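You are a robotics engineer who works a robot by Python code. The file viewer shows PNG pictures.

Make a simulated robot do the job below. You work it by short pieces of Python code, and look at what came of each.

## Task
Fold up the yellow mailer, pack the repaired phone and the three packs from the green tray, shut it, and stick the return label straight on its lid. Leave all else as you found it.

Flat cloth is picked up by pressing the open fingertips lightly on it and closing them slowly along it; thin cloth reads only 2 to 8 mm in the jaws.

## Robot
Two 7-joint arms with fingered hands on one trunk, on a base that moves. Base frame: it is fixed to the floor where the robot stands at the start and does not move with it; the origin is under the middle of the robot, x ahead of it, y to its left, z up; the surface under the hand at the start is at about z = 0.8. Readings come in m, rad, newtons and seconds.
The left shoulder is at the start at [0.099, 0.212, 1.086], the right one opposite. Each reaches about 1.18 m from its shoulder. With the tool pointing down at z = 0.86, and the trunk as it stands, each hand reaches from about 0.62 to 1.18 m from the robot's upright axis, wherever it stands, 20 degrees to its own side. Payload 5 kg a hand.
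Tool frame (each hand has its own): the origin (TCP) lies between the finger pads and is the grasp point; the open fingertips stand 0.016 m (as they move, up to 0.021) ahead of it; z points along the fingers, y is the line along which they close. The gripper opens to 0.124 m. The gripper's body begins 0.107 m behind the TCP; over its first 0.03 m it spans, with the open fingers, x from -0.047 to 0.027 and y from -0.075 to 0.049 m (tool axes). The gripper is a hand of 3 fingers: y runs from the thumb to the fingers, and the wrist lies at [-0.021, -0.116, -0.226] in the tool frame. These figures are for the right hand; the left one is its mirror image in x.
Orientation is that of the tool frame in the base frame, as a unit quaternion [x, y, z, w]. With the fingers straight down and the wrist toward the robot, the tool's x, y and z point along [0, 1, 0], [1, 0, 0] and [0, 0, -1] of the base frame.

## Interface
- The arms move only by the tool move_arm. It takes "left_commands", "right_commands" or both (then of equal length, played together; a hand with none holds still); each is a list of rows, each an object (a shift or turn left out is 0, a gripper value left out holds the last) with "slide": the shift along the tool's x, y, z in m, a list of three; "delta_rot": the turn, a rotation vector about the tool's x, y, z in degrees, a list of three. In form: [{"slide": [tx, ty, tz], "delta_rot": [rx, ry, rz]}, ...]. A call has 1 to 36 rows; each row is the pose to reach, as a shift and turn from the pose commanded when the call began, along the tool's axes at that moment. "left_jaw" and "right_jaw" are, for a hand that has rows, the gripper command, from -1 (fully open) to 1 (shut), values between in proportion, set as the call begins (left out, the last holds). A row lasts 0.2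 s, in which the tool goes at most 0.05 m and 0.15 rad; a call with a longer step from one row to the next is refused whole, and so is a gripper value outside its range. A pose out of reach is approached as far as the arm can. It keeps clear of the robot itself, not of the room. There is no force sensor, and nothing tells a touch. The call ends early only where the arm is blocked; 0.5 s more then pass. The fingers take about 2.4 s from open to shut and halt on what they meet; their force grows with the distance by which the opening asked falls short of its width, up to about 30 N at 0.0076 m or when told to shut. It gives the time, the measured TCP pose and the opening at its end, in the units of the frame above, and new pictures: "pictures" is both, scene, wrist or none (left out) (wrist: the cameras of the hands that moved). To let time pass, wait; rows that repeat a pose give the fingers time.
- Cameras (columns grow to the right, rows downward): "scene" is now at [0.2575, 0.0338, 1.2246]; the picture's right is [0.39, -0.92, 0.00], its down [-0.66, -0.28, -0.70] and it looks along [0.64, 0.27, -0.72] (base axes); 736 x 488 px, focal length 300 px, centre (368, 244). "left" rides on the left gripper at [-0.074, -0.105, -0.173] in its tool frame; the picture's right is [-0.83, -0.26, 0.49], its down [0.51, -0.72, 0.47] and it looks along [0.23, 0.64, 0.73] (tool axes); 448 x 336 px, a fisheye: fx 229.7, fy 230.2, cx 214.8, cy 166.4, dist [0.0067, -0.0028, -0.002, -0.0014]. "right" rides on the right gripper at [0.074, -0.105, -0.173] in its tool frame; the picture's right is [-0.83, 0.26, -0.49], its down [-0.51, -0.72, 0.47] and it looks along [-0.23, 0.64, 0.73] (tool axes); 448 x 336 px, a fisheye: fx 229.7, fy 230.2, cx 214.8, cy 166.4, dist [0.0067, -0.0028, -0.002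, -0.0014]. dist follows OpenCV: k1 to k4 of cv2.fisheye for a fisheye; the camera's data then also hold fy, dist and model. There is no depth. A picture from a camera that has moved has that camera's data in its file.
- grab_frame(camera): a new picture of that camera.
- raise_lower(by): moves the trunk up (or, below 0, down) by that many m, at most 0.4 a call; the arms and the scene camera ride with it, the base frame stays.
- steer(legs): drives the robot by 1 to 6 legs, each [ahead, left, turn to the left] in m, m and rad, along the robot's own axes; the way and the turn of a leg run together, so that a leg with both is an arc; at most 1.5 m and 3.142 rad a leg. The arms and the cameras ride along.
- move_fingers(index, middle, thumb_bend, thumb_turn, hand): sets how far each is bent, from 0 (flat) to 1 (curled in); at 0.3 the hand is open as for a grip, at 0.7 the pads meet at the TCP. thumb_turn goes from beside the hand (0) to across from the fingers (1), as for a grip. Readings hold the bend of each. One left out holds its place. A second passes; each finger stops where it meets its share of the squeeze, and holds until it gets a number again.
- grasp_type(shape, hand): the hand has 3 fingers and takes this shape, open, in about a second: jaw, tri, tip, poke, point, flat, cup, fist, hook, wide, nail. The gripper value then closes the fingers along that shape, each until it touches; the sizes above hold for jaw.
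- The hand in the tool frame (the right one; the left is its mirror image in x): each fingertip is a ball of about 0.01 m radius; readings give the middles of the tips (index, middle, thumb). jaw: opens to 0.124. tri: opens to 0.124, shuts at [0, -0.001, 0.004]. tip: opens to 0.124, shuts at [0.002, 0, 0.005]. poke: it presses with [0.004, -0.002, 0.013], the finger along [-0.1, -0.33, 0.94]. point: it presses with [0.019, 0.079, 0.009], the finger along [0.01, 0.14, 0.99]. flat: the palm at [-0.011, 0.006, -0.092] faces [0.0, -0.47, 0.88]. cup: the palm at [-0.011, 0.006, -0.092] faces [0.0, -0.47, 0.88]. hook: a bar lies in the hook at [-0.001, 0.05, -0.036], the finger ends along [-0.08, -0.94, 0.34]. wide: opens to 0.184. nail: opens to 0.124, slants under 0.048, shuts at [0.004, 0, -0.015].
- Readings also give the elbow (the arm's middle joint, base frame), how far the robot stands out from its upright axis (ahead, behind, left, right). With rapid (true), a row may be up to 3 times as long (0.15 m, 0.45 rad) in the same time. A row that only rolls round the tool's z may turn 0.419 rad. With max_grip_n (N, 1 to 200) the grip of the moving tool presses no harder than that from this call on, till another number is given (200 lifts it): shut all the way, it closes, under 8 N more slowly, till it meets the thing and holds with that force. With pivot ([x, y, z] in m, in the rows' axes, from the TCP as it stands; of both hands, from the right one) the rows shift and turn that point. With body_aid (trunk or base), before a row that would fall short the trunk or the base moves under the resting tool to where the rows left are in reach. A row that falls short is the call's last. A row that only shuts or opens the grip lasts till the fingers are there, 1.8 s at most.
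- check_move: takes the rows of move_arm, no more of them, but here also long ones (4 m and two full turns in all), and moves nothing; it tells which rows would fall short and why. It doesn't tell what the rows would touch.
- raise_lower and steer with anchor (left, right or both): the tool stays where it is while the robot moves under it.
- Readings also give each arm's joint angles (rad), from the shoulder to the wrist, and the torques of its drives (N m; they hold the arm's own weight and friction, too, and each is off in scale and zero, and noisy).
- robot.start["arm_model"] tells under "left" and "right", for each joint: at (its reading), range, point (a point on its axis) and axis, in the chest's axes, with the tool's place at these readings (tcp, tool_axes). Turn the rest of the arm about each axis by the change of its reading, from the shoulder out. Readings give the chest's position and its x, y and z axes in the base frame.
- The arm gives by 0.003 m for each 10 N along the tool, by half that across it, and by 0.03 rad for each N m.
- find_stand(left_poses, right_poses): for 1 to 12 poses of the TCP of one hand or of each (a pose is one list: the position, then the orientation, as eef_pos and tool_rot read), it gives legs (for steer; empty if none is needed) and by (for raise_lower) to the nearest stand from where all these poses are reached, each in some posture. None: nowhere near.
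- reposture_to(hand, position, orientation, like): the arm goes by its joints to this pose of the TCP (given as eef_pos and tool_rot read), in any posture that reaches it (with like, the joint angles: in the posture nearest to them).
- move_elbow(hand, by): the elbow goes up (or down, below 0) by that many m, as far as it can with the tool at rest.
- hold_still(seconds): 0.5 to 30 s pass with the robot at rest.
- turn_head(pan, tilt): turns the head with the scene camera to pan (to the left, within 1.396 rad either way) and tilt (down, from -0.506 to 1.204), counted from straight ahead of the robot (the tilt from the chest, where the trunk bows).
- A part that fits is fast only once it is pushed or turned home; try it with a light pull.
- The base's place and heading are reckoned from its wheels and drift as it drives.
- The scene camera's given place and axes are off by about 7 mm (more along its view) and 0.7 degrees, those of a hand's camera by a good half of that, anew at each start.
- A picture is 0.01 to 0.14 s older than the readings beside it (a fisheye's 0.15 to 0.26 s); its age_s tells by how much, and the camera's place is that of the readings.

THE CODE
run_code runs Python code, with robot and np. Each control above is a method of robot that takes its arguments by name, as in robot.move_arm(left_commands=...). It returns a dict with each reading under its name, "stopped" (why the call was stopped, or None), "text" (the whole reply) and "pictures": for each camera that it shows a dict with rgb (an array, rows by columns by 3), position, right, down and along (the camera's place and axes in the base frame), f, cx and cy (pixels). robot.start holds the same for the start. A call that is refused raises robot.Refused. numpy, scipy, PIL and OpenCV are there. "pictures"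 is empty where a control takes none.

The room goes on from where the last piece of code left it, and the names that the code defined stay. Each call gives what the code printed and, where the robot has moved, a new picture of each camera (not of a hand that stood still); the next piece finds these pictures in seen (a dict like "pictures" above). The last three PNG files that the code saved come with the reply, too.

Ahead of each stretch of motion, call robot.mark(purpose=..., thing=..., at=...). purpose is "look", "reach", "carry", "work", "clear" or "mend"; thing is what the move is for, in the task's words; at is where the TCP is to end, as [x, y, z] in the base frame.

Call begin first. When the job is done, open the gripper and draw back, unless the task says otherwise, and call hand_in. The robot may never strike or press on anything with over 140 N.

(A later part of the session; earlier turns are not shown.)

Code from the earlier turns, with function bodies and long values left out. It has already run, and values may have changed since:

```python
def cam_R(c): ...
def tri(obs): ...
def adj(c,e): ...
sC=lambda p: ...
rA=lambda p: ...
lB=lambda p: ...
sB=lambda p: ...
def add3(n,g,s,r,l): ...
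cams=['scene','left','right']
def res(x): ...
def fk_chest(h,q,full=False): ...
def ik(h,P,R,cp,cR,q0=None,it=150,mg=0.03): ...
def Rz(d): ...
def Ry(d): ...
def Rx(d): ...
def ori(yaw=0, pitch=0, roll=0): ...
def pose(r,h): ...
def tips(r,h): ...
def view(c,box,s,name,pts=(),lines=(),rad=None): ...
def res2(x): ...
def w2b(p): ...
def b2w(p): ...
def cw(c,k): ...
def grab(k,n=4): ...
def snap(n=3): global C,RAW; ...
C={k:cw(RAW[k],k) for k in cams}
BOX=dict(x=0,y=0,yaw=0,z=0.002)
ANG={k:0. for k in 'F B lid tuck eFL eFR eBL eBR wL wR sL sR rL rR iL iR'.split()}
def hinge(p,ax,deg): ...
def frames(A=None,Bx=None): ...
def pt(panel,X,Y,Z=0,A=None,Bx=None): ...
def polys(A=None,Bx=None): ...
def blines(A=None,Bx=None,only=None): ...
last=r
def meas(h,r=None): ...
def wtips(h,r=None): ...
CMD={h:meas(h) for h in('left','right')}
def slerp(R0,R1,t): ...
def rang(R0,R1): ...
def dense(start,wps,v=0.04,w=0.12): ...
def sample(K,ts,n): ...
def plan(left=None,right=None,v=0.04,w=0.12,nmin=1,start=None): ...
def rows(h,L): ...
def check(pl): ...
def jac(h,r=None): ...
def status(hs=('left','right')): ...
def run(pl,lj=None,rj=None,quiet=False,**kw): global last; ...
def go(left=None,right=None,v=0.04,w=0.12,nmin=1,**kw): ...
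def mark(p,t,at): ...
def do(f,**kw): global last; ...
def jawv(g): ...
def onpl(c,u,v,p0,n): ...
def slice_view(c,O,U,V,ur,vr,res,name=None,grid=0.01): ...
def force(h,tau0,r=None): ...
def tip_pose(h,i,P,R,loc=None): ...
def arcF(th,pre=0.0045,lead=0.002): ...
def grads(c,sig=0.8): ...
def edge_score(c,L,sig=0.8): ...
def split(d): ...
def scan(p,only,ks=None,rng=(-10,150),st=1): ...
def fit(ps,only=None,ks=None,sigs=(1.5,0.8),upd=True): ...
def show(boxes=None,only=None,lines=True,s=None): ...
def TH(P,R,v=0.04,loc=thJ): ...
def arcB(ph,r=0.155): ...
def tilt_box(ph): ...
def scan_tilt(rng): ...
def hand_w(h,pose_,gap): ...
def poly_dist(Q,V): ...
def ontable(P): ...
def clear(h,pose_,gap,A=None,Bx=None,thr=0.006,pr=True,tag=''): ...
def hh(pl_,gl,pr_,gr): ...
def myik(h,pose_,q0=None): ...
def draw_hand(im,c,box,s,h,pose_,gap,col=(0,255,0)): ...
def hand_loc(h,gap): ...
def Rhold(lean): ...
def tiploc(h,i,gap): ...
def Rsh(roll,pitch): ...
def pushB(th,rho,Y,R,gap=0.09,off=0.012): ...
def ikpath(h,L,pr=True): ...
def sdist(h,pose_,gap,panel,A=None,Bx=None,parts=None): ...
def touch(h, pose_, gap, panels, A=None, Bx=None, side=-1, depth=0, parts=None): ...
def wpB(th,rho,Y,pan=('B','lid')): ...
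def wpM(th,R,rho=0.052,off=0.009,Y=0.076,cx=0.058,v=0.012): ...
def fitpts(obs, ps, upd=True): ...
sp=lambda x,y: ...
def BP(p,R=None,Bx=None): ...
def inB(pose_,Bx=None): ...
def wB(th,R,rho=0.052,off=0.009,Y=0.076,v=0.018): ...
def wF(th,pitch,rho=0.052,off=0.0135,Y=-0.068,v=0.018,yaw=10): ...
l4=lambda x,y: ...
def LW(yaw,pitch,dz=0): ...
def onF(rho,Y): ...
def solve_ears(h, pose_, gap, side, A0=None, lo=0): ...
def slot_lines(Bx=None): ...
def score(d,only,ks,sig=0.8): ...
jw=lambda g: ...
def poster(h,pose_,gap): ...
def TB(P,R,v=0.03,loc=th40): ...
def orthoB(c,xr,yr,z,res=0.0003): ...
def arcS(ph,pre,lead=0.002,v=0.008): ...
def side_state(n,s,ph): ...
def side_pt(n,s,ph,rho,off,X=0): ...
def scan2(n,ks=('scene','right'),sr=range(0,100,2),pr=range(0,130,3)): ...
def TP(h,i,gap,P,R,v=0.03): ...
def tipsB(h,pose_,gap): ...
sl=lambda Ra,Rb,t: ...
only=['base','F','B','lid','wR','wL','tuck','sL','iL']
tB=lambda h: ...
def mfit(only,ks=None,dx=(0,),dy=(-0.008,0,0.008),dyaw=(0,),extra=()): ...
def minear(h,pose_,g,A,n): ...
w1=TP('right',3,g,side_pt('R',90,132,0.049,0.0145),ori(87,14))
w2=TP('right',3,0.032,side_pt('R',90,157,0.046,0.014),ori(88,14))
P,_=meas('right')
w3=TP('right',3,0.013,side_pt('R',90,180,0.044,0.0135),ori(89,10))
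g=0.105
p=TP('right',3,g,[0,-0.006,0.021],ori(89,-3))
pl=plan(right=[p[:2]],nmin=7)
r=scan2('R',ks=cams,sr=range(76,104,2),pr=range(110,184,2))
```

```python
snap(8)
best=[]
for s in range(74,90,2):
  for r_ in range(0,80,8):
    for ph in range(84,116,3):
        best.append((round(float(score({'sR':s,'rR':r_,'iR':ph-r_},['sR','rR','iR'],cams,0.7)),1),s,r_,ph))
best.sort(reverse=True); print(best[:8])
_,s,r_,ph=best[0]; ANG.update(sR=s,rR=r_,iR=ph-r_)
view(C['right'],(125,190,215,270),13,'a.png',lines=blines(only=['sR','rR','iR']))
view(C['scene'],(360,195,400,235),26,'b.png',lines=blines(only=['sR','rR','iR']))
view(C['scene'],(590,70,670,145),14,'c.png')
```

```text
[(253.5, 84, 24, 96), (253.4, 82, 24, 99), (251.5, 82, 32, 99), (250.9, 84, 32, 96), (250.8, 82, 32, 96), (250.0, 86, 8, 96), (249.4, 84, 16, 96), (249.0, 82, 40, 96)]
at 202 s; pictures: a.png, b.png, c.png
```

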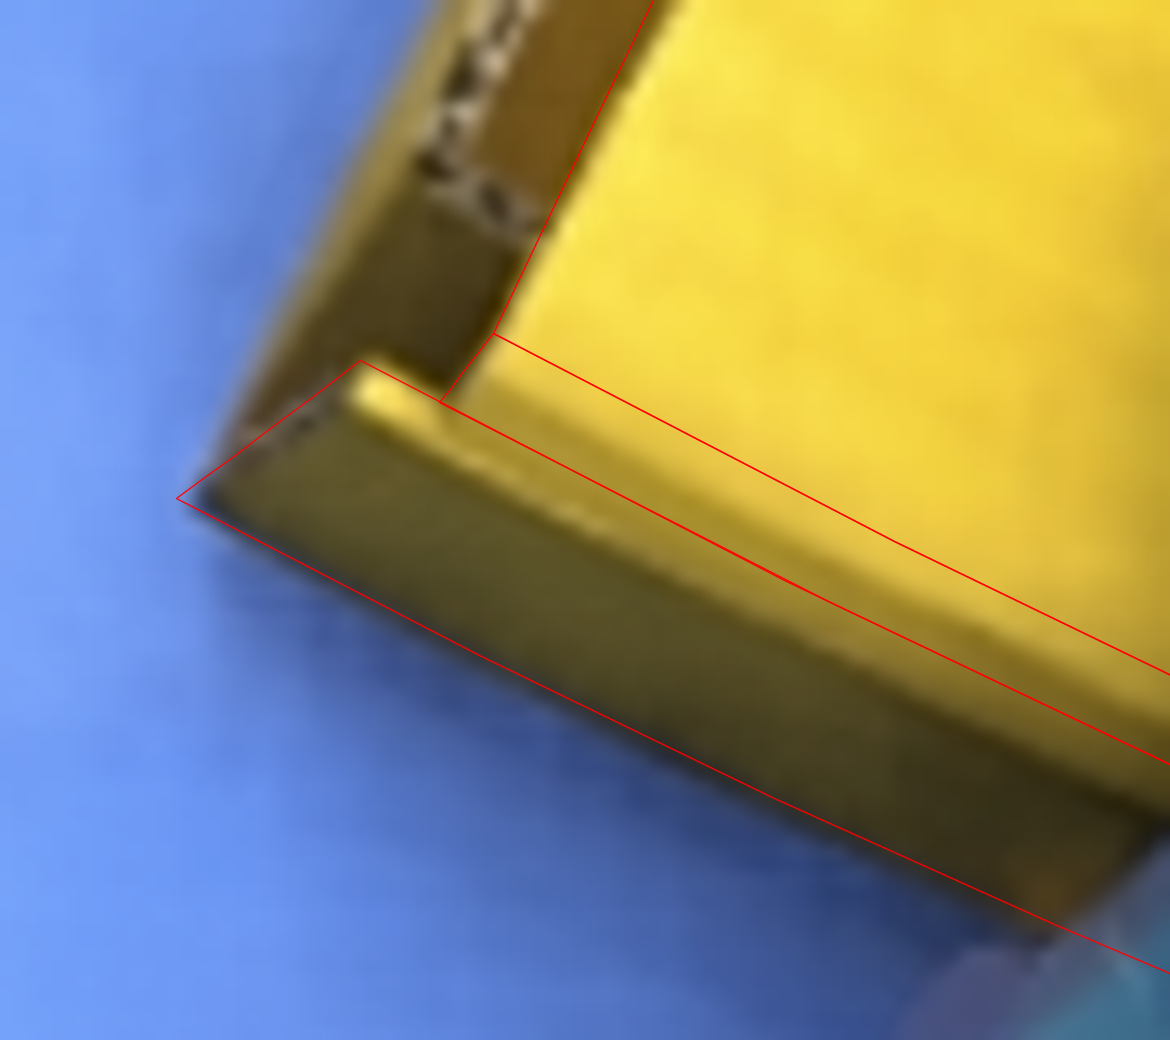

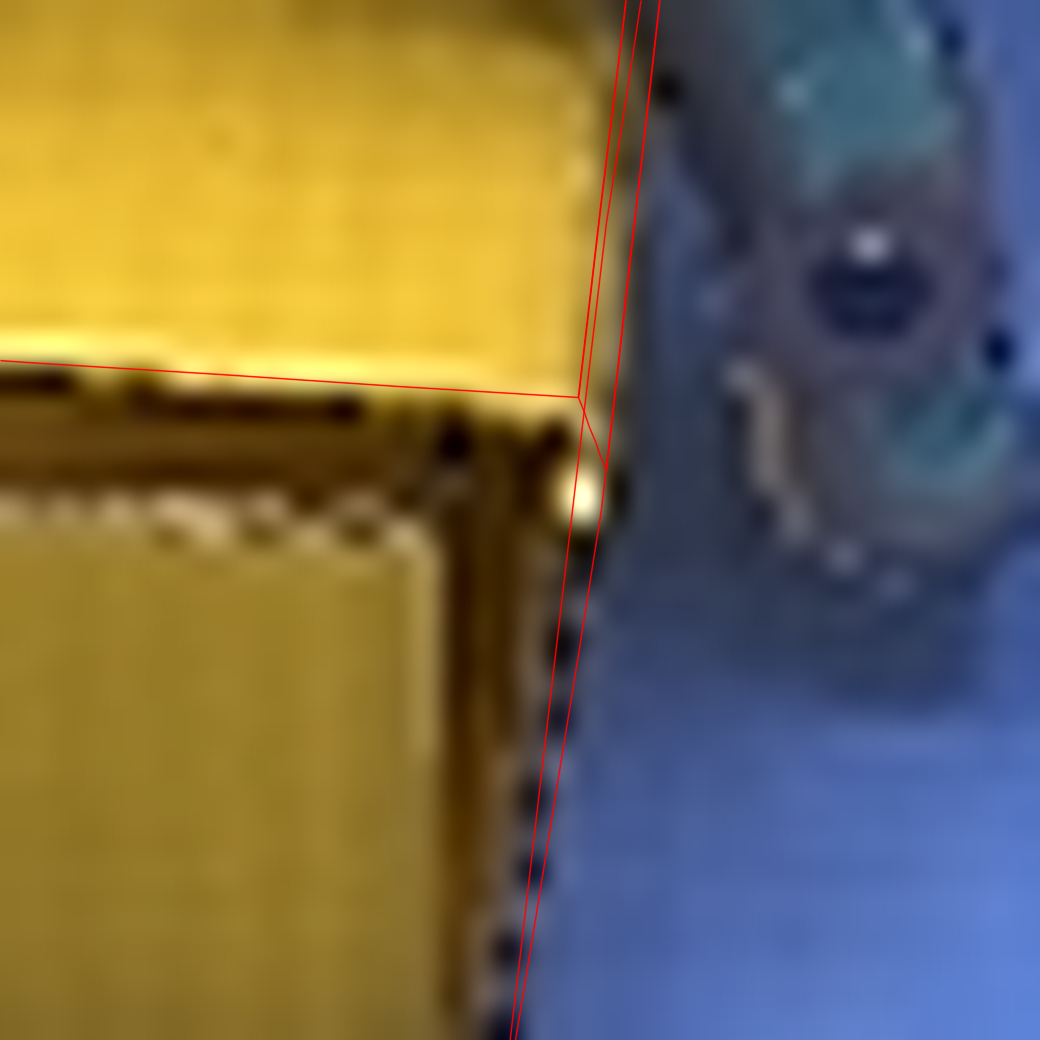

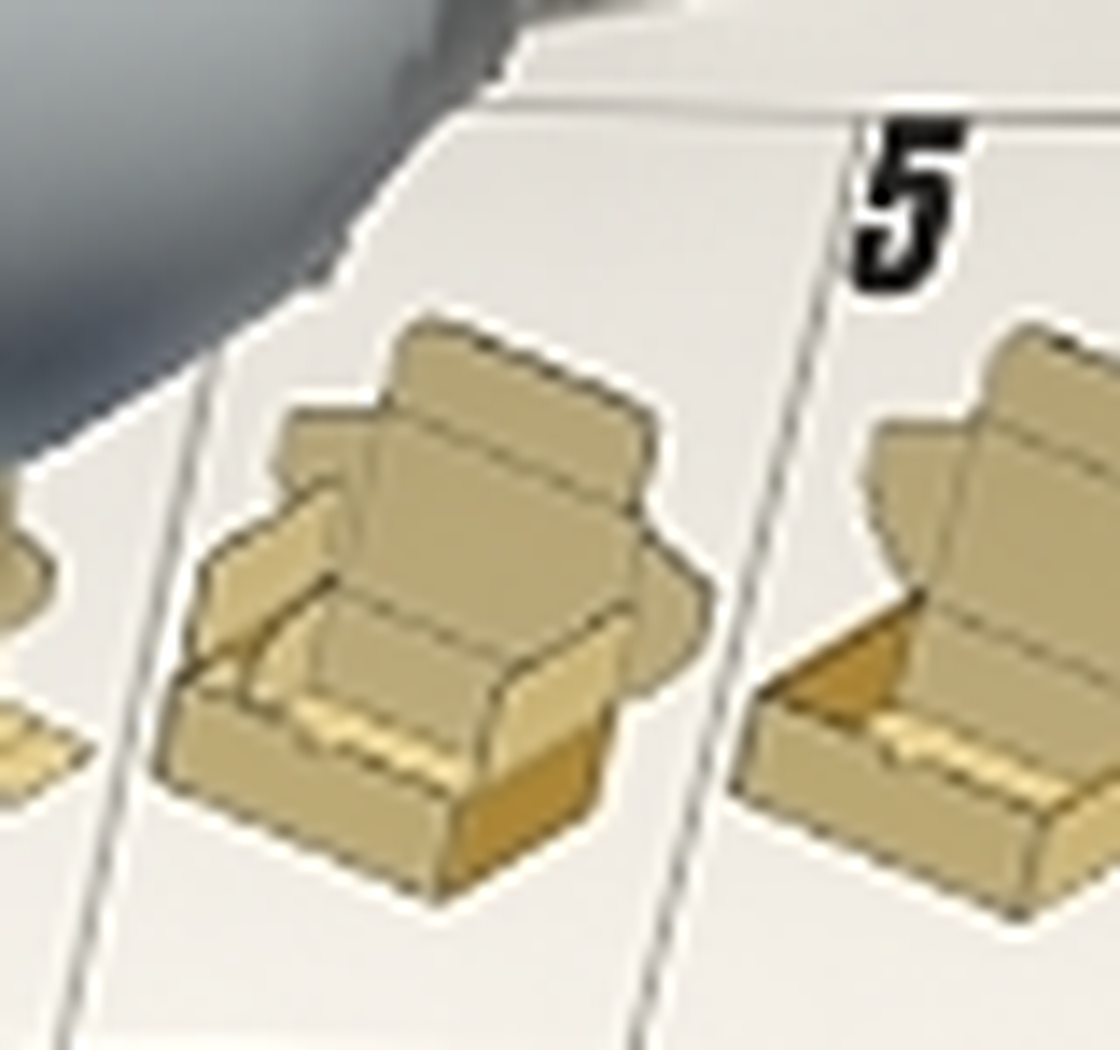

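```python
r0=last
do('hold_still',seconds=0.5)
for r_ in (r0,last):
    for h in('left','right'): print(h,r_[h+'_finger_gap'],r_[h+'_bend'],r_[h+'_fingertips'])
snap(4)
view(C['scene'],(300,150,420,240),11,'a.png',pts=wtips('right'),rad=0.01)
view(C['left'],(230,150,390,290),8,'b.png',pts=wtips('right'),rad=0.01)
view(C['left'],(130,100,290,336),5,'c.png',pts=wtips('left'),rad=0.01)
```

```text
left 0.1556 [0.3, 0.29, 0.0, 1.0] [[-0.0076, 0.0753, 0.0022], [0.0157, 0.0753, 0.0022], [0.0013, -0.0941, -0.0144]]
right 0.1131 [0.41, 0.4, 0.38, 0.99] [[0.0088, 0.0544, 0.0054], [-0.0147, 0.0554, 0.0052], [0.0006, -0.0681, 0.0009]]
left 0.1569 [0.31, 0.29, 0.0, 1.0] [[-0.0091, 0.0744, 0.0007], [0.0157, 0.0753, 0.0022], [0.0004, -0.094, -0.0137]]
right 0.1054 [0.36, 0.36, 0.35, 0.98] [[0.0079, 0.0628, 0.005], [-0.0149, 0.0625, 0.004], [-0.0006, -0.0637, 0.005]]
at 203 s; pictures: scene, a.png, b.png, c.png
```

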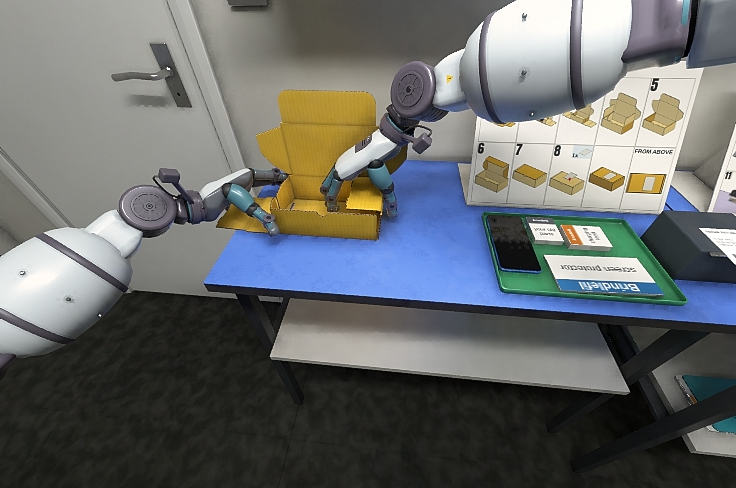

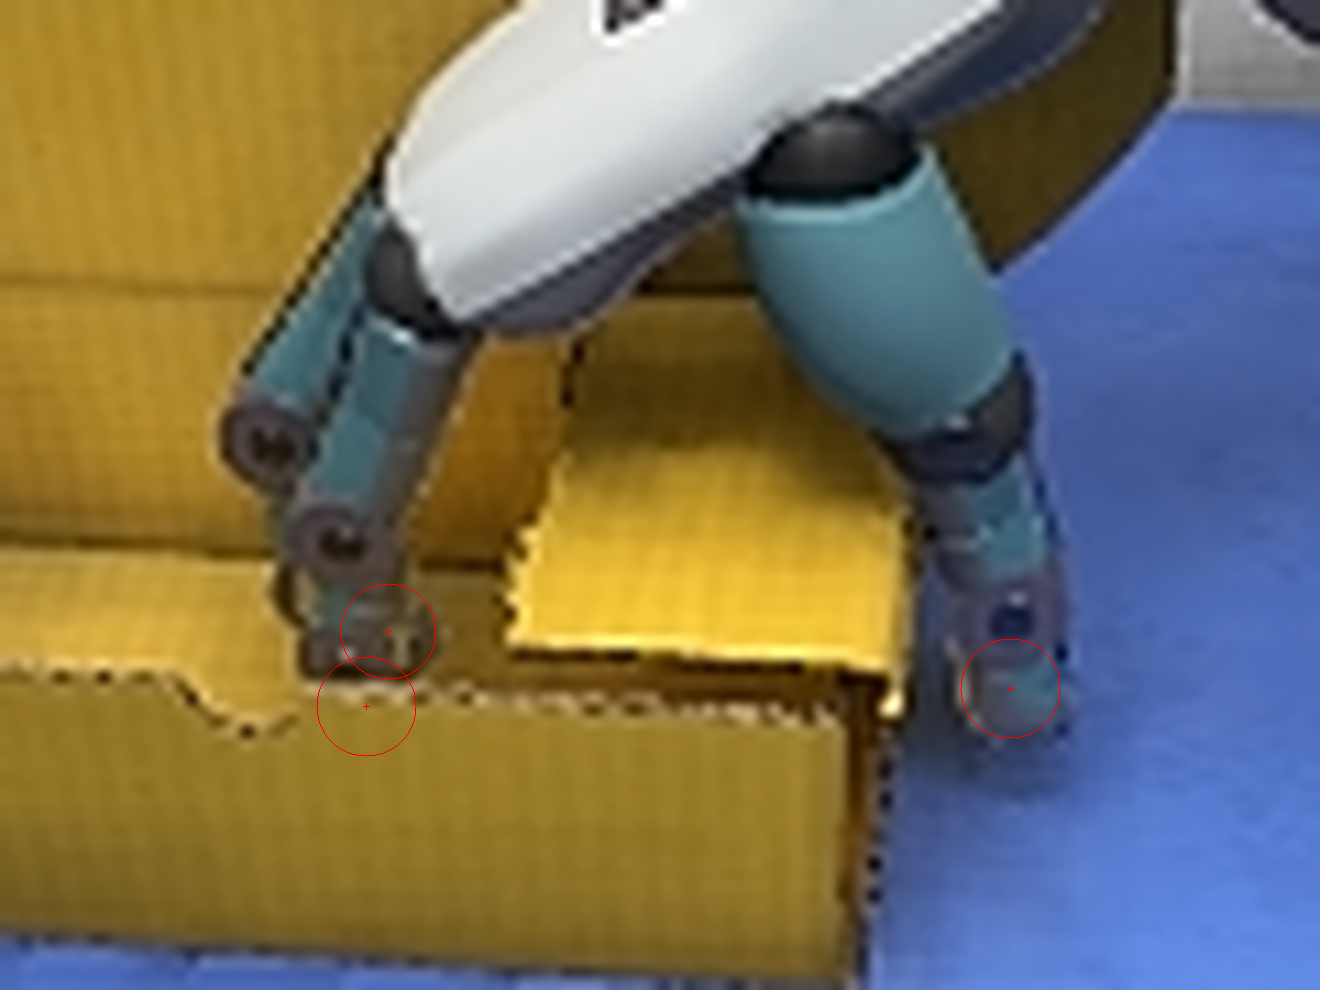

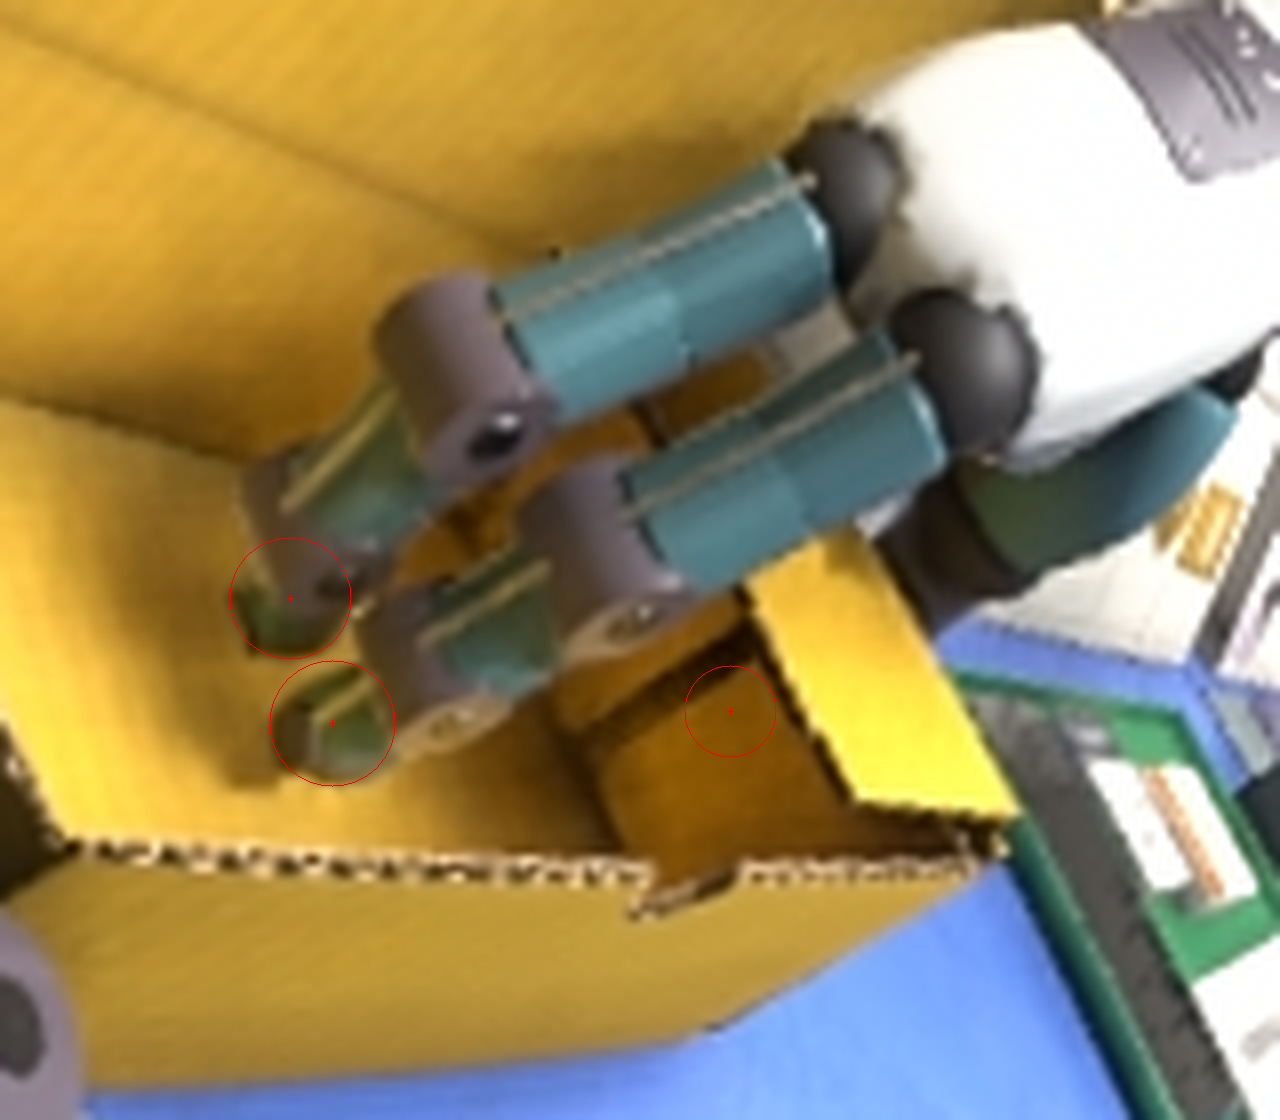

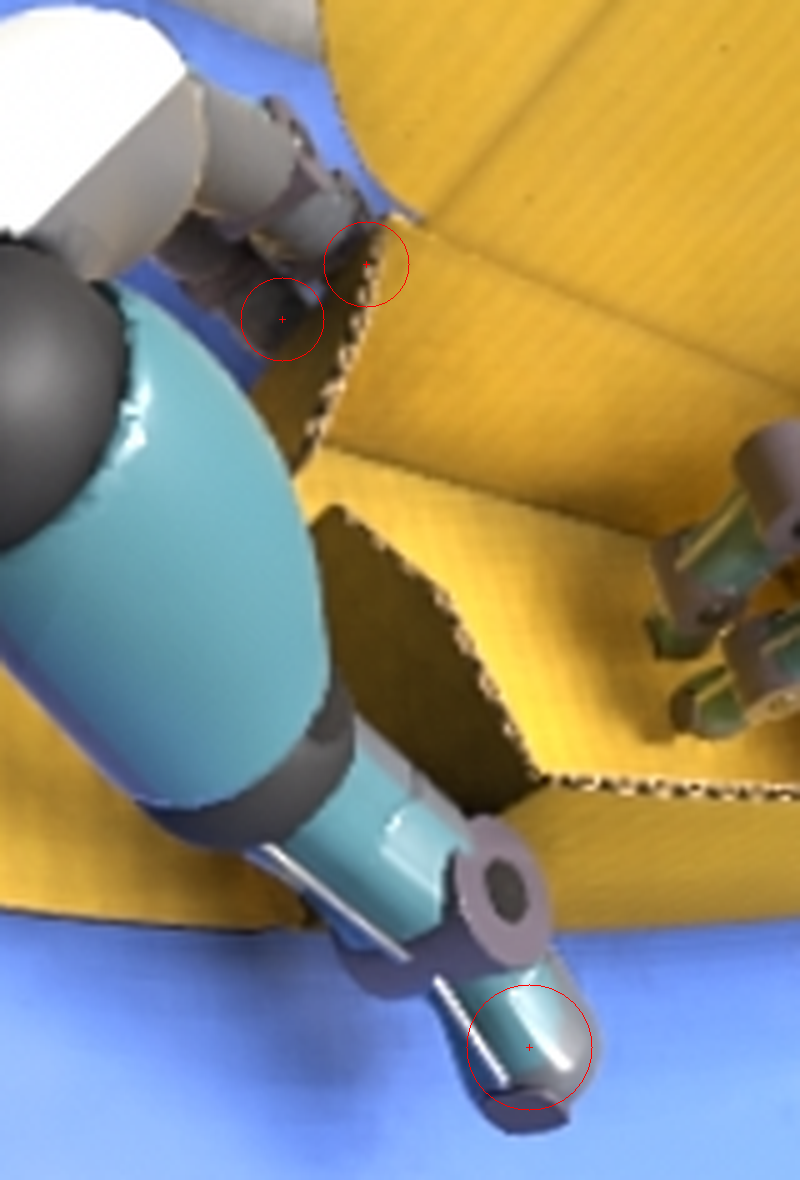

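```python
yw=89
def TT(gap,th,pit,v=0.03,h='right',yaw=None):
    sg=-1 if h=='right' else 1
    R=ori((yaw or yw)*(-sg),pit); return TP(h,2,gap,[-0.005,sg*abs(th[0]),th[1]],R,v)
P1=TT(0.105,(0.130,0.05),12); P2=TT(0.105,(0.128,0.058),22)
P3=TT(0.035,(0.1245,0.060),34)
P4=TT(0.026,(0.123,0.048),26,0.008); P5=TT(0.026,(0.1215,0.036),15,0.008)
for p,g in((P1,.105),(P2,.105),(P3,.035),(P4,.026),(P5,.026)): print(tipsB('right',p,g).tolist(),clear('right',p[:2],g,pr=False))
check(plan(right=[P1,P2,P3,P4,P5]))
mark('mend','yellow mailer: right inner wall',P5[0])
go(right=[P1,P2],quiet=True)
go(right=[P3],rj=jw(0.035),nmin=5,quiet=True)
snap(); print(tB('right')); 
r=scan2('R',ks=cams,sr=range(76,104,2),pr=range(70,140,2)); print(r); ANG.update(side_state('R',r[1],r[2]))
view(C['right'],(120,130,260,270),8,'a.png'); view(C['scene'],(320,150,420,250),10,'b.png')
```

```text
[[-0.0108, -0.0066, 0.0742], [0.0131, -0.007, 0.0742], [-0.005, -0.13, 0.05]] ['th3-sR(out) 2', 'th3-rR(out) 6']
[[-0.011, -0.0107, 0.1032], [0.013, -0.0111, 0.1032], [-0.005, -0.128, 0.058]] ['th3-sR(out) -1', 'th3-rR(out) 3']
[[-0.0122, -0.0772, 0.0894], [0.0118, -0.0776, 0.0894], [-0.005, -0.1245, 0.06]] ['th3-eFR(out) 6', 'th3-sR(out) -4', 'th3-rR(out) 1', 'md3-iR(out) 0']
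[[-0.0123, -0.0801, 0.0666], [0.0117, -0.0805, 0.0666], [-0.005, -0.123, 0.048]] ['th3-eFR(out) 4', 'th3-eBR(out) 6', 'th3-sR(out) -4', 'ix3-iR(in) -8']
[[-0.0122, -0.0758, 0.0461], [0.0118, -0.0763, 0.0461], [-0.005, -0.1215, 0.036]] ['th3-eFR(out) 2', 'th3-eBR(out) 5', 'th3-sR(out) -4', 'md2-iR(in) -11']
every row is in reach
right fingertips at the last pose, as now bent (base frame): [[0.674, 0.536, 0.856], [0.697, 0.54, 0.856], [0.707, 0.419, 0.825]]
[[-0.0105 -0.0775  0.0902]
 [ 0.0139 -0.0751  0.0918]
 [-0.004  -0.1515  0.0422]]
(np.float64(138.2), 94, 112)
at 207 s; pictures: scene, right, a.png, b.png
```

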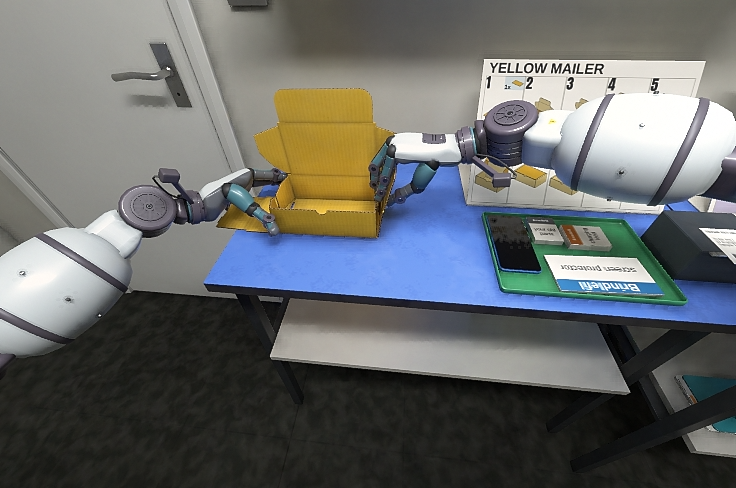

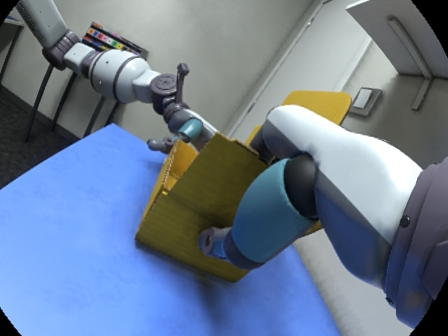

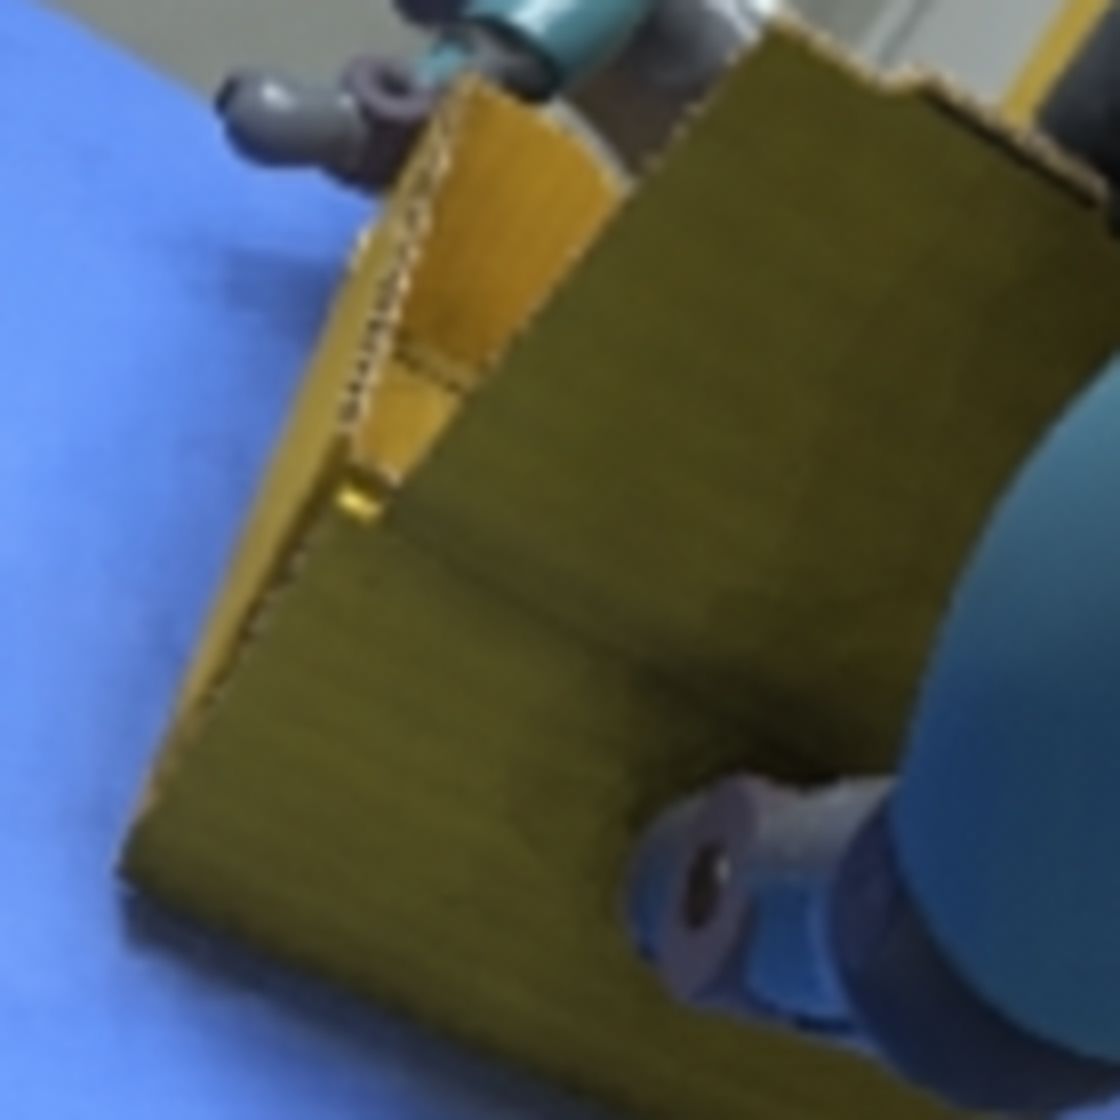

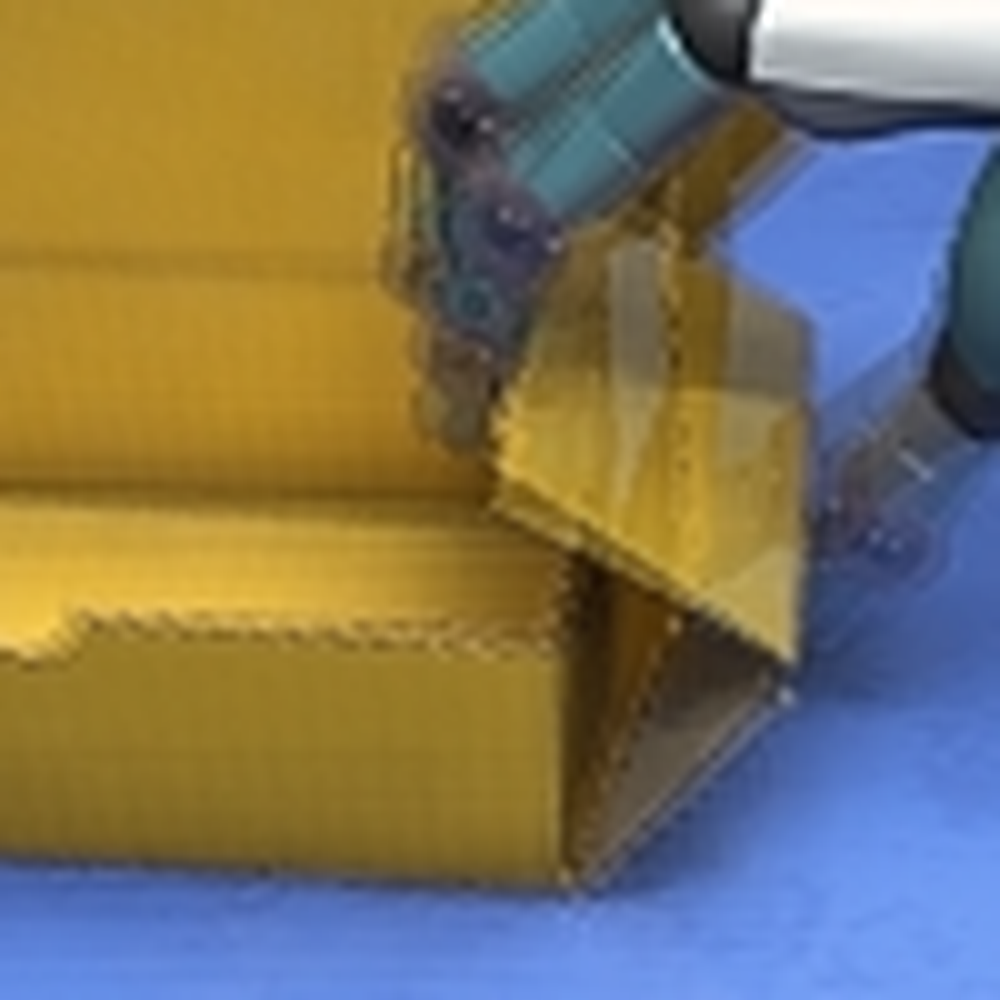

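```python
do('hold_still',seconds=0.5)
snap(4); status()
print(mfit(only,dy=(-0.004,0.004),dyaw=(0,-2),extra=['F','B']))
r=scan2('R',ks=cams,sr=range(20,104,2),pr=range(0,140,3)); print(r); ANG.update(side_state('R',r[1],r[2])); show(); print(tB('right'),tB('left'))
```

```text
left tcp [0.0642 0.1206 0.0379] err mm [ 2.4 -0.8 -0.1] rot err deg [-0.2  0.1  0.2] gap 0.1567 bend [0.3, 0.29, 0.0, 1.0]
   tips [[0.1378, 0.1092, 0.0469], [0.1399, 0.1179, 0.0247], [-0.0282, 0.1415, 0.0404]] q [ 1.34  0.86 -0.74  1.7   1.77 -0.62  0.55] tau [26.8, 17.59, 19.5, 14.21, 0.89, 1.29, 0.11] elbow [-0.42  0.55  0.05]
right tcp [ 0.0212 -0.0699  0.0773] err mm [ 1.3  1.6 -0.7] rot err deg [0.1 0.1 0. ] gap 0.0047 bend [0.72, 0.72, 0.6, 1.0]
   tips [[0.0124, -0.0708, 0.0738], [0.0368, -0.0699, 0.0746], [0.0175, -0.0913, 0.0576]] q [ 2.14  0.94 -1.67  1.72 -0.46  0.58  1.83] tau [38.72, 1.28, 20.04, 0.76, 1.53, -0.56, -0.06] elbow [-0.33 -0.58  0.26]
[(963.1, {'x': 0.0465, 'y': 0.0291, 'yaw': -10.4851, 'F': 88.9786, 'B': 91.9345}), (962.7, {'x': 0.0467, 'y': 0.0304, 'yaw': -10.5888, 'F': 89.0213, 'B': 91.991}), (962.4, {'x': 0.0463, 'y': 0.0291, 'yaw': -10.2277, 'F': 89.2392, 'B': 91.836})]
(np.float64(186.6), 80, 0)
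[[-0.0154 -0.1045  0.0738]
 [ 0.0084 -0.0991  0.0746]
 [-0.0066 -0.1236  0.0576]] [[ 0.0752  0.0953  0.0469]
 [ 0.0757  0.1043  0.0247]
 [-0.0939  0.0969  0.0404]]
at 208 s; pictures: scene, a.png, b.png, c.png
```

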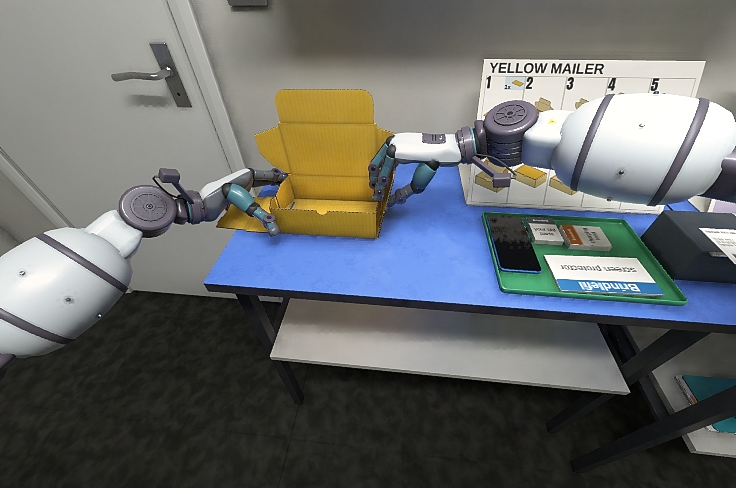

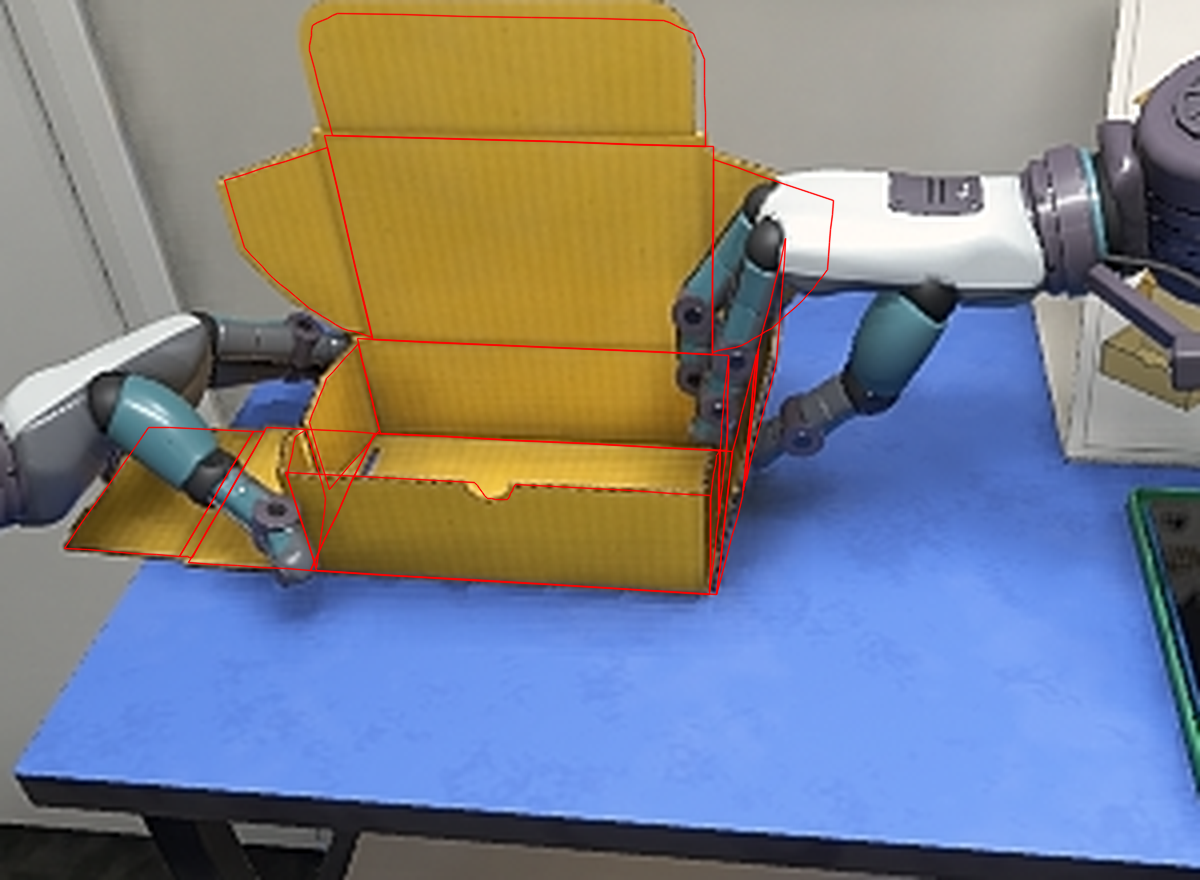

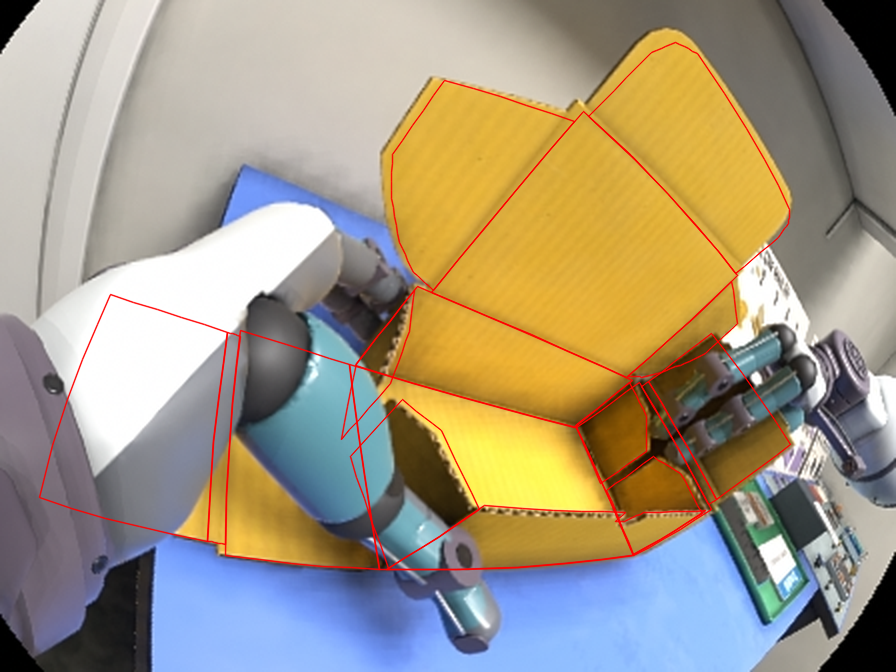

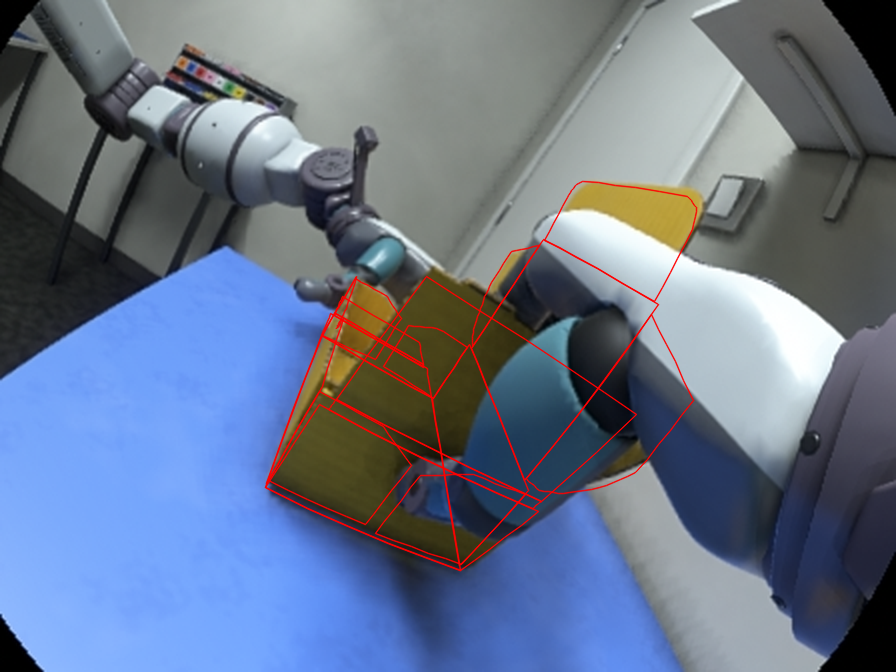

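```python
BOX.update(x=0.0455,y=0.0295,yaw=-10.4); ANG.update(F=89,B=90)
R45=ori(86,45)
def TY(gap,Y,z,pit,v=0.03,yaw=87): return TP('right',2,gap,[-0.003,Y,z],ori(yaw,pit),v)
for g,Y,z,pit in [(0.075,-0.158,0.04,34),(0.075,-0.168,0.065,38),(0.075,-0.168,0.09,42),(0.075,-0.16,0.10,45),(0.04,-0.155,0.105,45)]:
    p=TY(g,Y,z,pit); print(g,Y,z,pit,tipsB('right',p,g)[0],poster('right',p[:2],g))
    for st in ((55,45),(55,70),(65,55)): print('     ',st,clear('right',p[:2],g,side_state('R',*st),thr=0.004,pr=False))
print(side_pt('R',55,45,0.043,0.0145),side_pt('R',55,70,0.043,0.0145))
```

```text
0.075 -0.158 0.04 34 [-0.0068 -0.0773  0.0918] ('wrist', 0.092)
      (55, 45) []
      (55, 70) []
      (65, 55) ['ix1-iR(out) -3']
0.075 -0.168 0.065 38 [-0.007  -0.0911  0.1223] ('wrist', 0.099)
      (55, 45) []
      (55, 70) []
      (65, 55) ['md3-iR(in) 0']
0.075 -0.168 0.09 42 [-0.0072 -0.0953  0.1525] ('wrist', 0.105)
      (55, 45) []
      (55, 70) []
      (65, 55) []
0.075 -0.16 0.1 45 [-0.0074 -0.0907  0.1662] ('wrist', 0.105)
      (55, 45) ['th3-iR(out) 2']
      (55, 70) []
      (65, 55) []
0.04 -0.155 0.105 45 [-0.0087 -0.1104  0.1464] ('wrist', 0.101)
      (55, 45) ['th3-iR(out) -2']
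      (55, 70) []
      (65, 55) []
[ 0.     -0.1555  0.11  ] [ 0.     -0.1344  0.1088]
at 208 s; pictures: none, as the robot has not moved
```

```python
a=TY(0.075,-0.158,0.042,34); b=TY(0.075,-0.170,0.066,38); c=TY(0.075,-0.170,0.095,43)
L=plan(right=[a],nmin=4)['right']; L+=plan(right=[b,c],start={'right':L[-1]})['right']
mark('mend','yellow mailer: right inner wall',c[0])
run({'right':L},rj=jw(0.075))
snap(4)
print(mfit(only,dy=(-0.004,0.004),dyaw=(0,),extra=['F','B']))
r=scan2('R',ks=cams,sr=range(20,104,2),pr=range(0,140,3)); print(r); ANG.update(side_state('R',r[1],r[2])); show(); print(tB('right'),tB('left'))
```

```text
right tcp [ 0.0222 -0.1059  0.1294] err mm [ 2.7 -0.7 -0.4] rot err deg [-0.  -0.4 -0.3] gap 0.0759 bend [0.45, 0.46, 0.46, 1.0]
   tips [[0.0229, -0.068, 0.1579], [0.0454, -0.0724, 0.1589], [0.016, -0.1387, 0.0932]] q [ 2.04  1.03 -1.51  1.74 -0.31  0.61  1.71] tau [36.43, 3.61, 19.13, 2.0, 1.45, -0.09, -0.01] elbow [-0.37 -0.61  0.25]
[(1107.9, {'x': 0.0446, 'y': 0.0305, 'yaw': -10.2955, 'F': 88.7708, 'B': 91.7911}), (1100.6, {'x': 0.0447, 'y': 0.0291, 'yaw': -10.6649, 'F': 88.1114, 'B': 90.8123})]
(np.float64(242.7), 46, 42)
[[-0.0038 -0.1008  0.1579]
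 [ 0.0192 -0.1011  0.1589]
 [ 0.0021 -0.1716  0.0932]] [[ 0.0768  0.0939  0.0479]
 [ 0.078   0.1028  0.025 ]
 [-0.0917  0.0954  0.0403]]
at 210 s; pictures: scene, right, a.png, b.png, c.png
```

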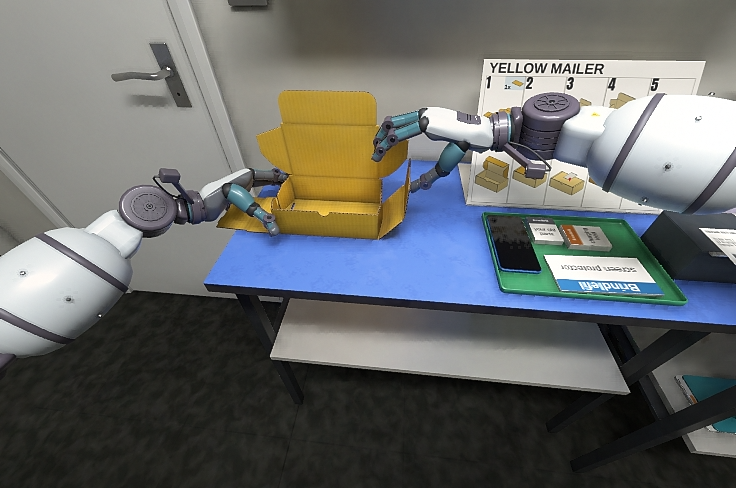

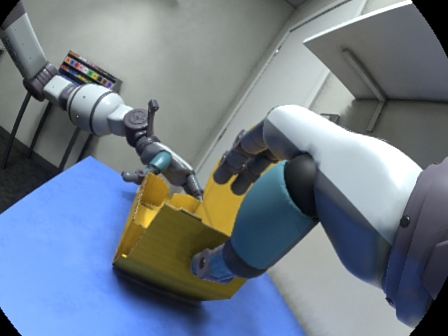

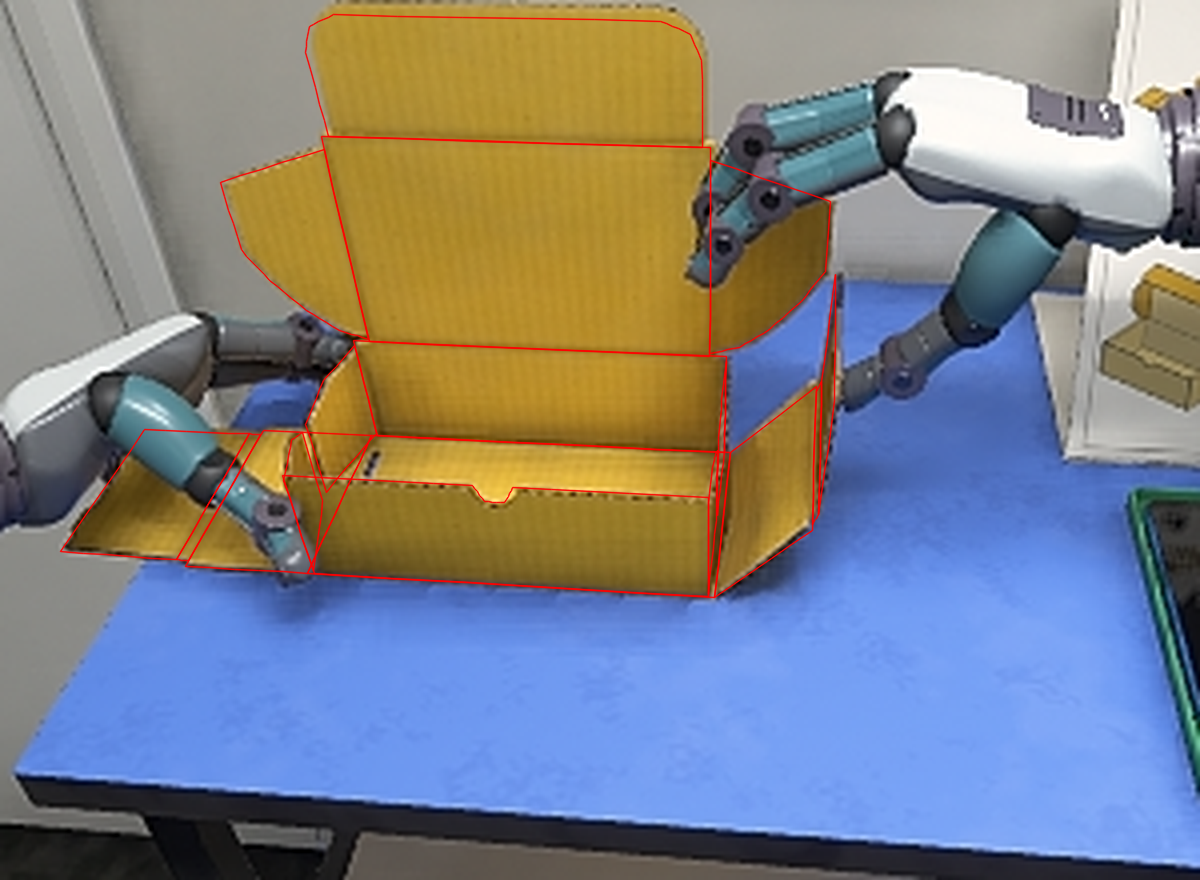

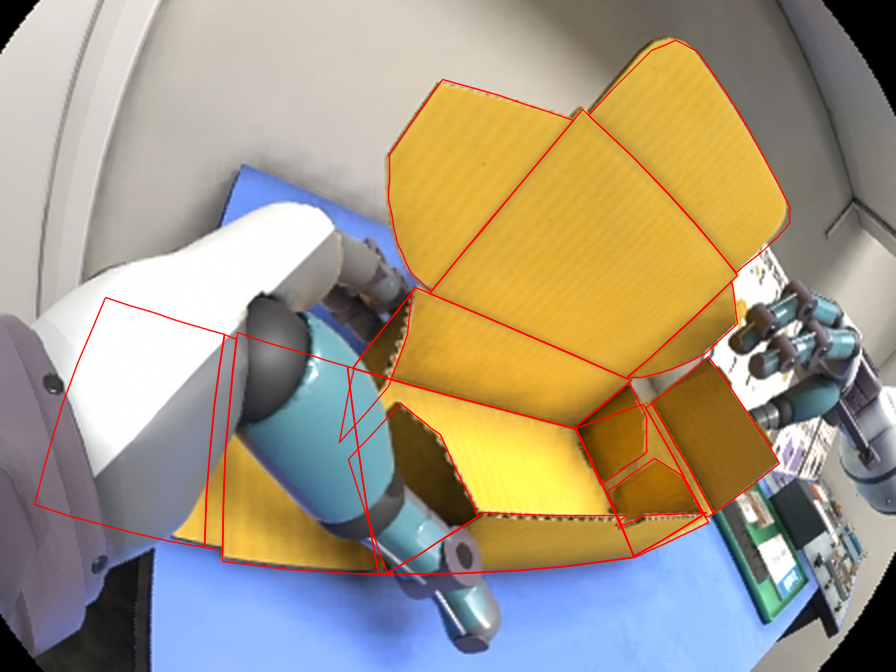

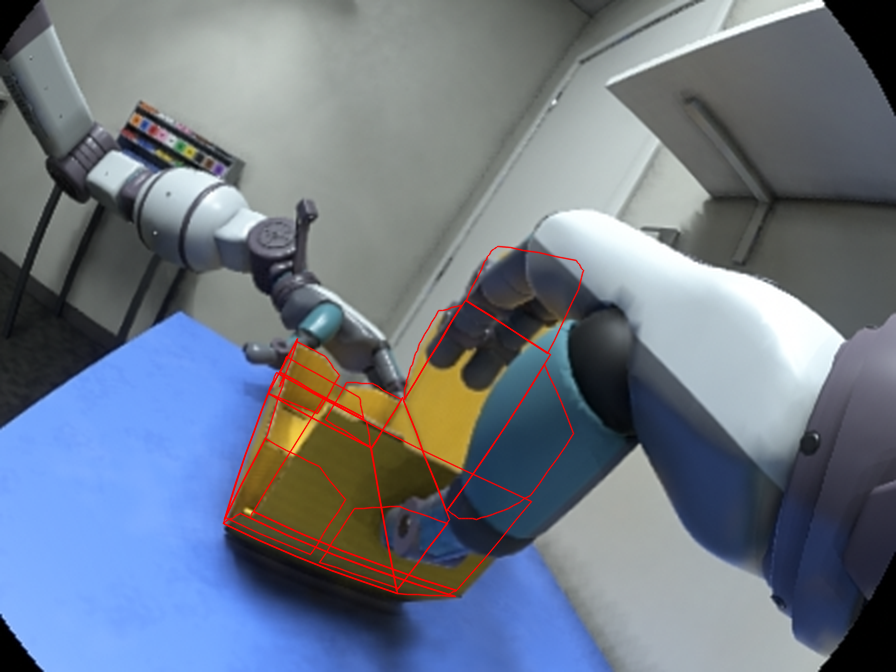

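```python
snap(10)
view(C['scene'],(385,195,425,240),24,'a.png')
view(C['right'],(100,225,190,310),12,'b.png')
view(C['left'],(330,215,400,275),16,'c.png')
```

```text
at 210 s; pictures: a.png, b.png, c.png
```

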